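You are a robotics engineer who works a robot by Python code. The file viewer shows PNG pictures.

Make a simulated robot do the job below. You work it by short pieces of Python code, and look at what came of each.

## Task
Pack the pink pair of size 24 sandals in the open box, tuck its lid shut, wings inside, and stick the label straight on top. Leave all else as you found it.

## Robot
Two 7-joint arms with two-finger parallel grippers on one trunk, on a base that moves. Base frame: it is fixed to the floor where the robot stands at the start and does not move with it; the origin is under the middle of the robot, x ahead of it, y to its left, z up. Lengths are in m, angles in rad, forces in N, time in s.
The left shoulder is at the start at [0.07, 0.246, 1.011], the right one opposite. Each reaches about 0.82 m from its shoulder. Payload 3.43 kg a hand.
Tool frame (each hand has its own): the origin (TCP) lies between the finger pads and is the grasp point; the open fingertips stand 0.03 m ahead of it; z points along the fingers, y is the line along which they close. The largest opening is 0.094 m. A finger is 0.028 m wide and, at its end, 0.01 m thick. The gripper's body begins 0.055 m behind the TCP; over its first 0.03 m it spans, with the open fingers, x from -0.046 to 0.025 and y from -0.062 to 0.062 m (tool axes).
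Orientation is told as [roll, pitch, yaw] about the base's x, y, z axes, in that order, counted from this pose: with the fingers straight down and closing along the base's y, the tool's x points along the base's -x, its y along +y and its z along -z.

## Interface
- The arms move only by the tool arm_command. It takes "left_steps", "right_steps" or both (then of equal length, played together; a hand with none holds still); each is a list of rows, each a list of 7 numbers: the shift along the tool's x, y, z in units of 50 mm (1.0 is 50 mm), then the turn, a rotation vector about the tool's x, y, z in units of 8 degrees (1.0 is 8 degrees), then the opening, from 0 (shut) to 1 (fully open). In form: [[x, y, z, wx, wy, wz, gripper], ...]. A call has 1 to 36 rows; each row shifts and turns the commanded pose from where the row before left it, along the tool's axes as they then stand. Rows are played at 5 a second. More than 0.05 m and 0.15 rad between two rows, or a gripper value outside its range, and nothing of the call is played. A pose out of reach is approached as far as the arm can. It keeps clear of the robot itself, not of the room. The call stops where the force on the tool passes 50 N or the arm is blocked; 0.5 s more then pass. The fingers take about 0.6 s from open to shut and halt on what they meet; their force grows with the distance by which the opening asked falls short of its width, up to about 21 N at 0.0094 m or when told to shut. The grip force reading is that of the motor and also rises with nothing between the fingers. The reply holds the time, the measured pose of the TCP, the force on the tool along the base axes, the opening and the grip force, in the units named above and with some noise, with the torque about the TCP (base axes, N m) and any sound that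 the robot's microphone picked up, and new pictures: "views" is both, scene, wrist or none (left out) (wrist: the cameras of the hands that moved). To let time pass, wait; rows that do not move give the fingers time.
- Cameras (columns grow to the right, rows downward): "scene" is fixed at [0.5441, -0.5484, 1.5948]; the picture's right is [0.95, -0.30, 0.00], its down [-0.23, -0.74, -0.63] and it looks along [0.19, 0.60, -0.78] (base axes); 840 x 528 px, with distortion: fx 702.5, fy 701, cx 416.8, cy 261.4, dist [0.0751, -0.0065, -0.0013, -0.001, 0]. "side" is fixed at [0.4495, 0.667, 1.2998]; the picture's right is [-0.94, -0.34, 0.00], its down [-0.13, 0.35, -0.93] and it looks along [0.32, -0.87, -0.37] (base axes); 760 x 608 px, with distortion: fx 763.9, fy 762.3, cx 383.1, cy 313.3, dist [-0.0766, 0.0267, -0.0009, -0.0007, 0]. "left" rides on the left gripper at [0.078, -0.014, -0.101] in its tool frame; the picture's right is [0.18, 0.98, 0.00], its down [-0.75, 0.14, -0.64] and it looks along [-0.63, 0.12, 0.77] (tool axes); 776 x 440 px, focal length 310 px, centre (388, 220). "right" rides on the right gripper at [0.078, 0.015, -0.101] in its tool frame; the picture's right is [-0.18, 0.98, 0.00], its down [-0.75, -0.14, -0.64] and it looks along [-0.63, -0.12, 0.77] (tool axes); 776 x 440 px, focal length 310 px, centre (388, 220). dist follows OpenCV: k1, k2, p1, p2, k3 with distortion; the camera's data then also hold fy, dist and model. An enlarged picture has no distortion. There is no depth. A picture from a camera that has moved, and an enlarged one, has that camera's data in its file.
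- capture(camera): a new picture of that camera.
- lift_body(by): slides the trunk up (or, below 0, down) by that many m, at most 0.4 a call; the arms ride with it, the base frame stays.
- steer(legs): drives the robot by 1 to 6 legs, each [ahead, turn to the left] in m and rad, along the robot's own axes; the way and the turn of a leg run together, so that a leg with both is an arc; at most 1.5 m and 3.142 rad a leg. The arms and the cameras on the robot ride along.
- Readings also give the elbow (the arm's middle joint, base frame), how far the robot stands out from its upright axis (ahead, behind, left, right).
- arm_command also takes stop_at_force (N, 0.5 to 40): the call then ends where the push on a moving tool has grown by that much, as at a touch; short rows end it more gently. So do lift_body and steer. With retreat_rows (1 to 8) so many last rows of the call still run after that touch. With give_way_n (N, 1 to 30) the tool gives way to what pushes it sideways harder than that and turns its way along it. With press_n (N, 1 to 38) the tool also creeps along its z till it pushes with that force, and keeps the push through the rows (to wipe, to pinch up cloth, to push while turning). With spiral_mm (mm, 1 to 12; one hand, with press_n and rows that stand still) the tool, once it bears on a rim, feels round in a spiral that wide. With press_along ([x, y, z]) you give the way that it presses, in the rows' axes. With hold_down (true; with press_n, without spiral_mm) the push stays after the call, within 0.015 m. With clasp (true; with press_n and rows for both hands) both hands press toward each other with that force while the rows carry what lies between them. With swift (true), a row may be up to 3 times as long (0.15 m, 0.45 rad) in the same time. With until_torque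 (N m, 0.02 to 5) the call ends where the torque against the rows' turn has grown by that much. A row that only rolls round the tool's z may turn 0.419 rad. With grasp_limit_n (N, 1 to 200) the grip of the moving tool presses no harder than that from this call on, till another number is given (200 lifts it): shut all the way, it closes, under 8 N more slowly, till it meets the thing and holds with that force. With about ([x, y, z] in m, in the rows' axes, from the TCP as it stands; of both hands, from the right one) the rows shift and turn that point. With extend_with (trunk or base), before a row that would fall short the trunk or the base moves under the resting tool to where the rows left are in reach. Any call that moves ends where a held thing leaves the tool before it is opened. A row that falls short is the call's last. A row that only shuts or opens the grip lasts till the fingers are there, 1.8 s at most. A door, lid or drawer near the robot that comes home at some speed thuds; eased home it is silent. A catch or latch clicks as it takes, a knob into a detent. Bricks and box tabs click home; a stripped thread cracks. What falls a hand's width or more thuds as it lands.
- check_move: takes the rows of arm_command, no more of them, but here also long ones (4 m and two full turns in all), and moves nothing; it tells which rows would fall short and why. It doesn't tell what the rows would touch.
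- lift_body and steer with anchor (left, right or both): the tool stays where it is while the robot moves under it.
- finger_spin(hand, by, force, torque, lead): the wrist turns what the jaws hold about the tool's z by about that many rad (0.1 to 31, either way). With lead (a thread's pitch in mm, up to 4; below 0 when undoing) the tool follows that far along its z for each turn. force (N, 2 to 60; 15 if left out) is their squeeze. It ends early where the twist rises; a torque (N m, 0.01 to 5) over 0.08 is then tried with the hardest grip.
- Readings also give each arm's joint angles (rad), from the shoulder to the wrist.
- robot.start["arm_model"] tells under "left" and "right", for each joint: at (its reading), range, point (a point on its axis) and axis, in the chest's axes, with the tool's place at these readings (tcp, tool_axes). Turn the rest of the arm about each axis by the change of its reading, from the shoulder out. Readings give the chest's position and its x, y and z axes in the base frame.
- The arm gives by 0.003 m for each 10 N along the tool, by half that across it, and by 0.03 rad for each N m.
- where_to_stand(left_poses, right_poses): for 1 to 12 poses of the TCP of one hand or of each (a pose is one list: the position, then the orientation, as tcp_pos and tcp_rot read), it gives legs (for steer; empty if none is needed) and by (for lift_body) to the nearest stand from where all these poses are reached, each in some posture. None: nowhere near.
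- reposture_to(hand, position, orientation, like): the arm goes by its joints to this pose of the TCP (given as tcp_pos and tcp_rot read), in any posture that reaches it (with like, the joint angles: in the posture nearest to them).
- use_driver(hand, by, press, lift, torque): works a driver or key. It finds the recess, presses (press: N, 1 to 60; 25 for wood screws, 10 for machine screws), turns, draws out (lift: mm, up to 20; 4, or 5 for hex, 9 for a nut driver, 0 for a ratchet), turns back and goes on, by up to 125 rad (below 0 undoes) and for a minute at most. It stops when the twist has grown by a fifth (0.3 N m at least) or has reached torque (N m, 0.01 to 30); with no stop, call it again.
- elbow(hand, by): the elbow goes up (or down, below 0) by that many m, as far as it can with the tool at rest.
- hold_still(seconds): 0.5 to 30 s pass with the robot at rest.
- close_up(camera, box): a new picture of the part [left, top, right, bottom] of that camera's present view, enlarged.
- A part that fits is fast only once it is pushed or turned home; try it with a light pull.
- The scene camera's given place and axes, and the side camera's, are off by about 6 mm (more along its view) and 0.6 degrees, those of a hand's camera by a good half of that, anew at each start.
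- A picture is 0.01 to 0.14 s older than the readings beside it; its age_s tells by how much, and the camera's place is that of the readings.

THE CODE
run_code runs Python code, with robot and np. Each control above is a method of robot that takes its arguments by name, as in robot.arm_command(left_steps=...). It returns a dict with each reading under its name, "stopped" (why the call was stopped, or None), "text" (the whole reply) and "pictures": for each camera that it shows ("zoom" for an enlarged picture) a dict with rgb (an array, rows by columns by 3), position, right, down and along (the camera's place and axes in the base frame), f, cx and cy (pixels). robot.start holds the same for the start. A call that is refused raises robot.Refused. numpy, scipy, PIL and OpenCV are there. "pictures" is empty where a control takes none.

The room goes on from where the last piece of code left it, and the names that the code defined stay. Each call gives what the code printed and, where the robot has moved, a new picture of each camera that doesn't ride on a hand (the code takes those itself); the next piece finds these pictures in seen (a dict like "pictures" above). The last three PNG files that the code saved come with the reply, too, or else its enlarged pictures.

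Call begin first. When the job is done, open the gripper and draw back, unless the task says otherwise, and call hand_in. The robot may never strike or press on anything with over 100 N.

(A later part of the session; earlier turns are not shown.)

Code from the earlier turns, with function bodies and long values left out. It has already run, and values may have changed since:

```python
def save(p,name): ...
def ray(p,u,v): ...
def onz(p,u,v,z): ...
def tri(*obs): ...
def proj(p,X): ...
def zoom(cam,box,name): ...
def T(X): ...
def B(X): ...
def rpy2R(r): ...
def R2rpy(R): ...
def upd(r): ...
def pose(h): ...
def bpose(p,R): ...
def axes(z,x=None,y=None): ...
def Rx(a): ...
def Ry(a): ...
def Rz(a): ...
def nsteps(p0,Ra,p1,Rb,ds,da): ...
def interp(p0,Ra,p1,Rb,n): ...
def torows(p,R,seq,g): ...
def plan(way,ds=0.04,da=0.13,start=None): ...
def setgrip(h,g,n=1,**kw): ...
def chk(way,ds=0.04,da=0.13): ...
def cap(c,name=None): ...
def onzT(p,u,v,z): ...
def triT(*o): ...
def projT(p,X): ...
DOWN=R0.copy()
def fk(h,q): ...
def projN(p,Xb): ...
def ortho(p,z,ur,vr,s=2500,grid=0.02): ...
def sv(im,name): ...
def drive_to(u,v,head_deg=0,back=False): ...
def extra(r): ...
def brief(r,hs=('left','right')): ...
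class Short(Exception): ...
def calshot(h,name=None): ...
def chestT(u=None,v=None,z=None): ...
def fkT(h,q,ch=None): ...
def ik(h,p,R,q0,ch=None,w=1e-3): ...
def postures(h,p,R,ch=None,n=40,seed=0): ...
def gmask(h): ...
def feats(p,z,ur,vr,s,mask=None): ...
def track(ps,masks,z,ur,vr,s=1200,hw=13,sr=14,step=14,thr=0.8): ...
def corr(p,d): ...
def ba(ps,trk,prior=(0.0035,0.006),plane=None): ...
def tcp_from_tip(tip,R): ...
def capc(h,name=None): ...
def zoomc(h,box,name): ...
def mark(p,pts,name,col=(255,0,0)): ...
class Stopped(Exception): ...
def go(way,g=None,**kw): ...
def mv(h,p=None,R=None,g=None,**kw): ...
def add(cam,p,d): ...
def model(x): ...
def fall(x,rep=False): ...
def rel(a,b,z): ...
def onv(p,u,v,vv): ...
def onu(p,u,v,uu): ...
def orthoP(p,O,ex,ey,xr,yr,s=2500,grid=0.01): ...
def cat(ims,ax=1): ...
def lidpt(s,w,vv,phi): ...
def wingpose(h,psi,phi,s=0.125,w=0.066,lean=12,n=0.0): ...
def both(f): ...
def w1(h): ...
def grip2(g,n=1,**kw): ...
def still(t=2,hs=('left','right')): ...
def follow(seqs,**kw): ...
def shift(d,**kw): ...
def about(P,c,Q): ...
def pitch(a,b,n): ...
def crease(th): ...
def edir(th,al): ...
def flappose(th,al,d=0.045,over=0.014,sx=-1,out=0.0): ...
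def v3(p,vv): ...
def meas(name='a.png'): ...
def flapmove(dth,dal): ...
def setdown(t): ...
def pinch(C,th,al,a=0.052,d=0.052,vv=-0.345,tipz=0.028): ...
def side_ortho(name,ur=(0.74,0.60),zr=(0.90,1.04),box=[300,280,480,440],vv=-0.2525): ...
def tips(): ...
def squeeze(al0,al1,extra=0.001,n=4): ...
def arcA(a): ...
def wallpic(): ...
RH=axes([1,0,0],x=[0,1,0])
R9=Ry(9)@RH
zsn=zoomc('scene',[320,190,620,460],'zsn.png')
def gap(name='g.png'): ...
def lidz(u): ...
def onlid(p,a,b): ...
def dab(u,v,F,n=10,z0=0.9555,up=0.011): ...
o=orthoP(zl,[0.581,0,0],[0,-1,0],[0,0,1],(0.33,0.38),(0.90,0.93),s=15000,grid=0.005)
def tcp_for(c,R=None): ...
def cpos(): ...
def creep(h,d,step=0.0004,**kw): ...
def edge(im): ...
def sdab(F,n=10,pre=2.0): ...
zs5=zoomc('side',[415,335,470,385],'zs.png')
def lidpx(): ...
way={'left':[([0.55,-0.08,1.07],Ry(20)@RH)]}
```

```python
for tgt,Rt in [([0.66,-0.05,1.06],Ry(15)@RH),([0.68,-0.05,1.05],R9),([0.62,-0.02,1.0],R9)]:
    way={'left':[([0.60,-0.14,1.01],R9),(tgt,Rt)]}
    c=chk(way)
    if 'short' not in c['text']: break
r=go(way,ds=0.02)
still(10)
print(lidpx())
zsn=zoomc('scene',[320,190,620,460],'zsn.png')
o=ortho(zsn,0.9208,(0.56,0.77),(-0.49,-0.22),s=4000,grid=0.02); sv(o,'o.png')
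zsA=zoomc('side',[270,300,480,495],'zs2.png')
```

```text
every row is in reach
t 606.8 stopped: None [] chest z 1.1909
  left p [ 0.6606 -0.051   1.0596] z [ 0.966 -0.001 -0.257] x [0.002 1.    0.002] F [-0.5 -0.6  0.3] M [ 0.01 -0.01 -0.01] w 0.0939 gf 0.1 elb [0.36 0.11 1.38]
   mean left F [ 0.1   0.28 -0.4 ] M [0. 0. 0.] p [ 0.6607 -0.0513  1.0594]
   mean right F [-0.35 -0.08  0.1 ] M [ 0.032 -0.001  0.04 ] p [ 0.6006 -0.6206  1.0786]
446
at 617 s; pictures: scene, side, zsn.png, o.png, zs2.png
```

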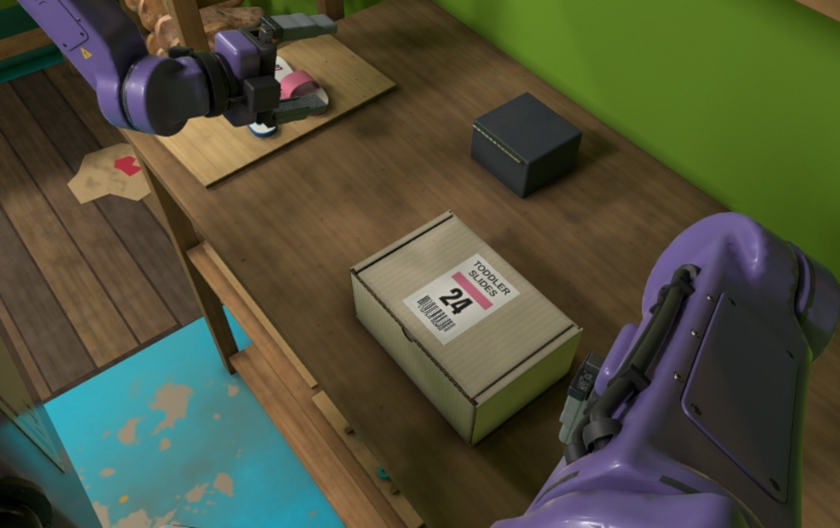

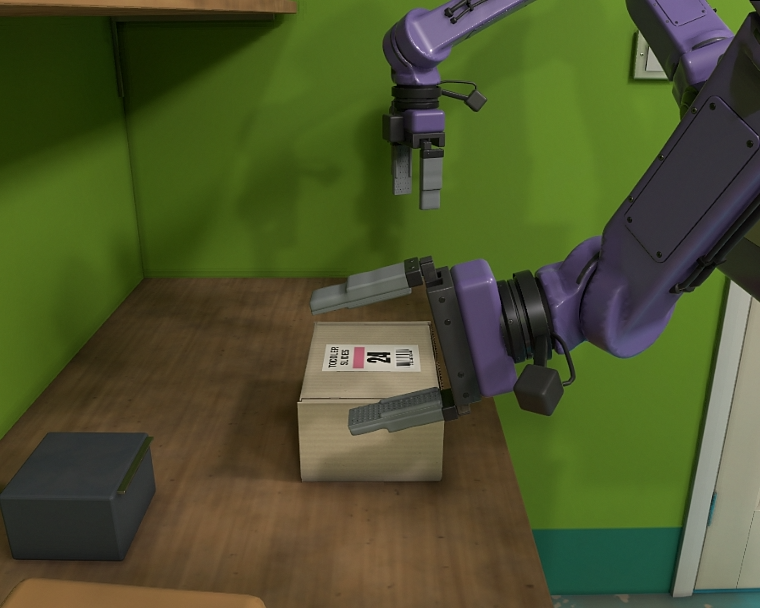

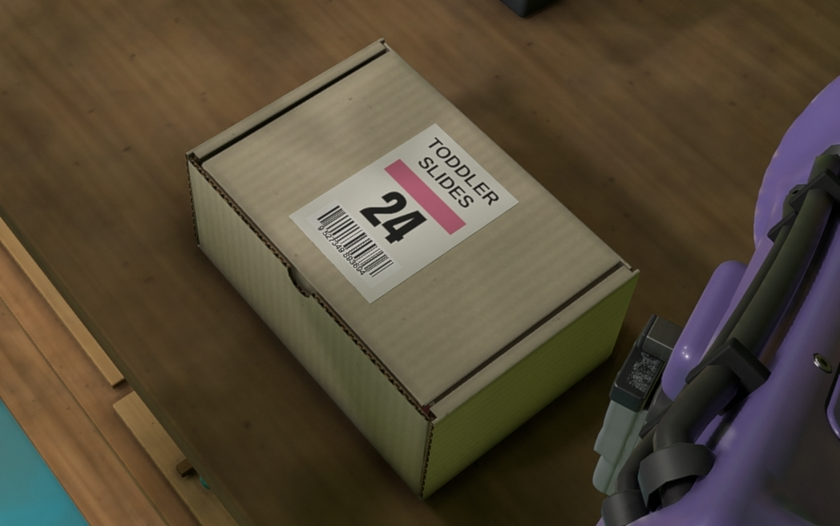

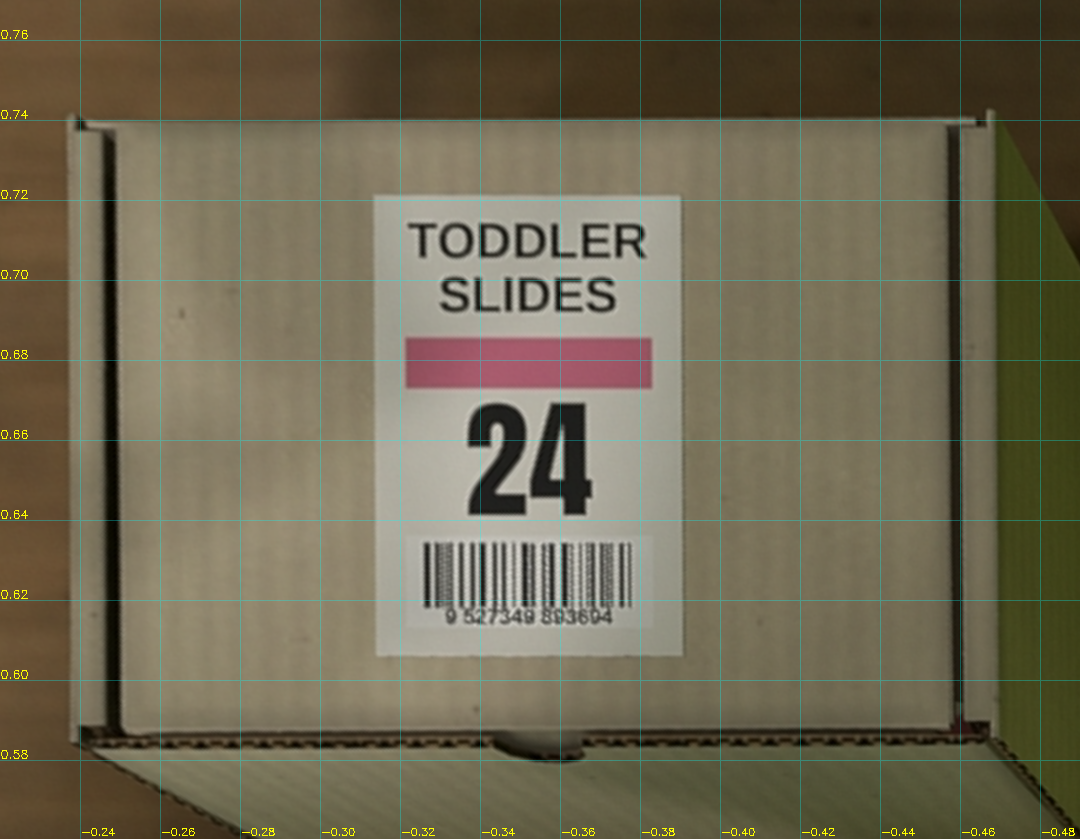

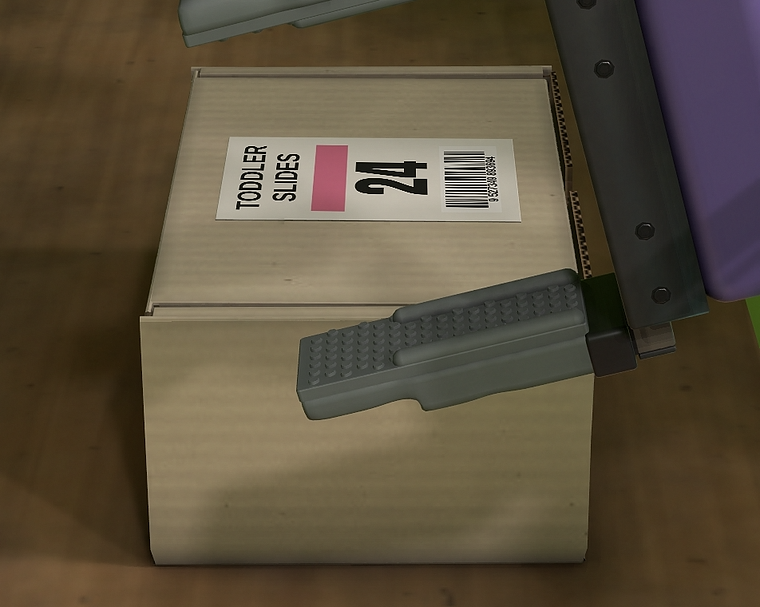

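Request:
hand_in()

```text
Handed in.
```

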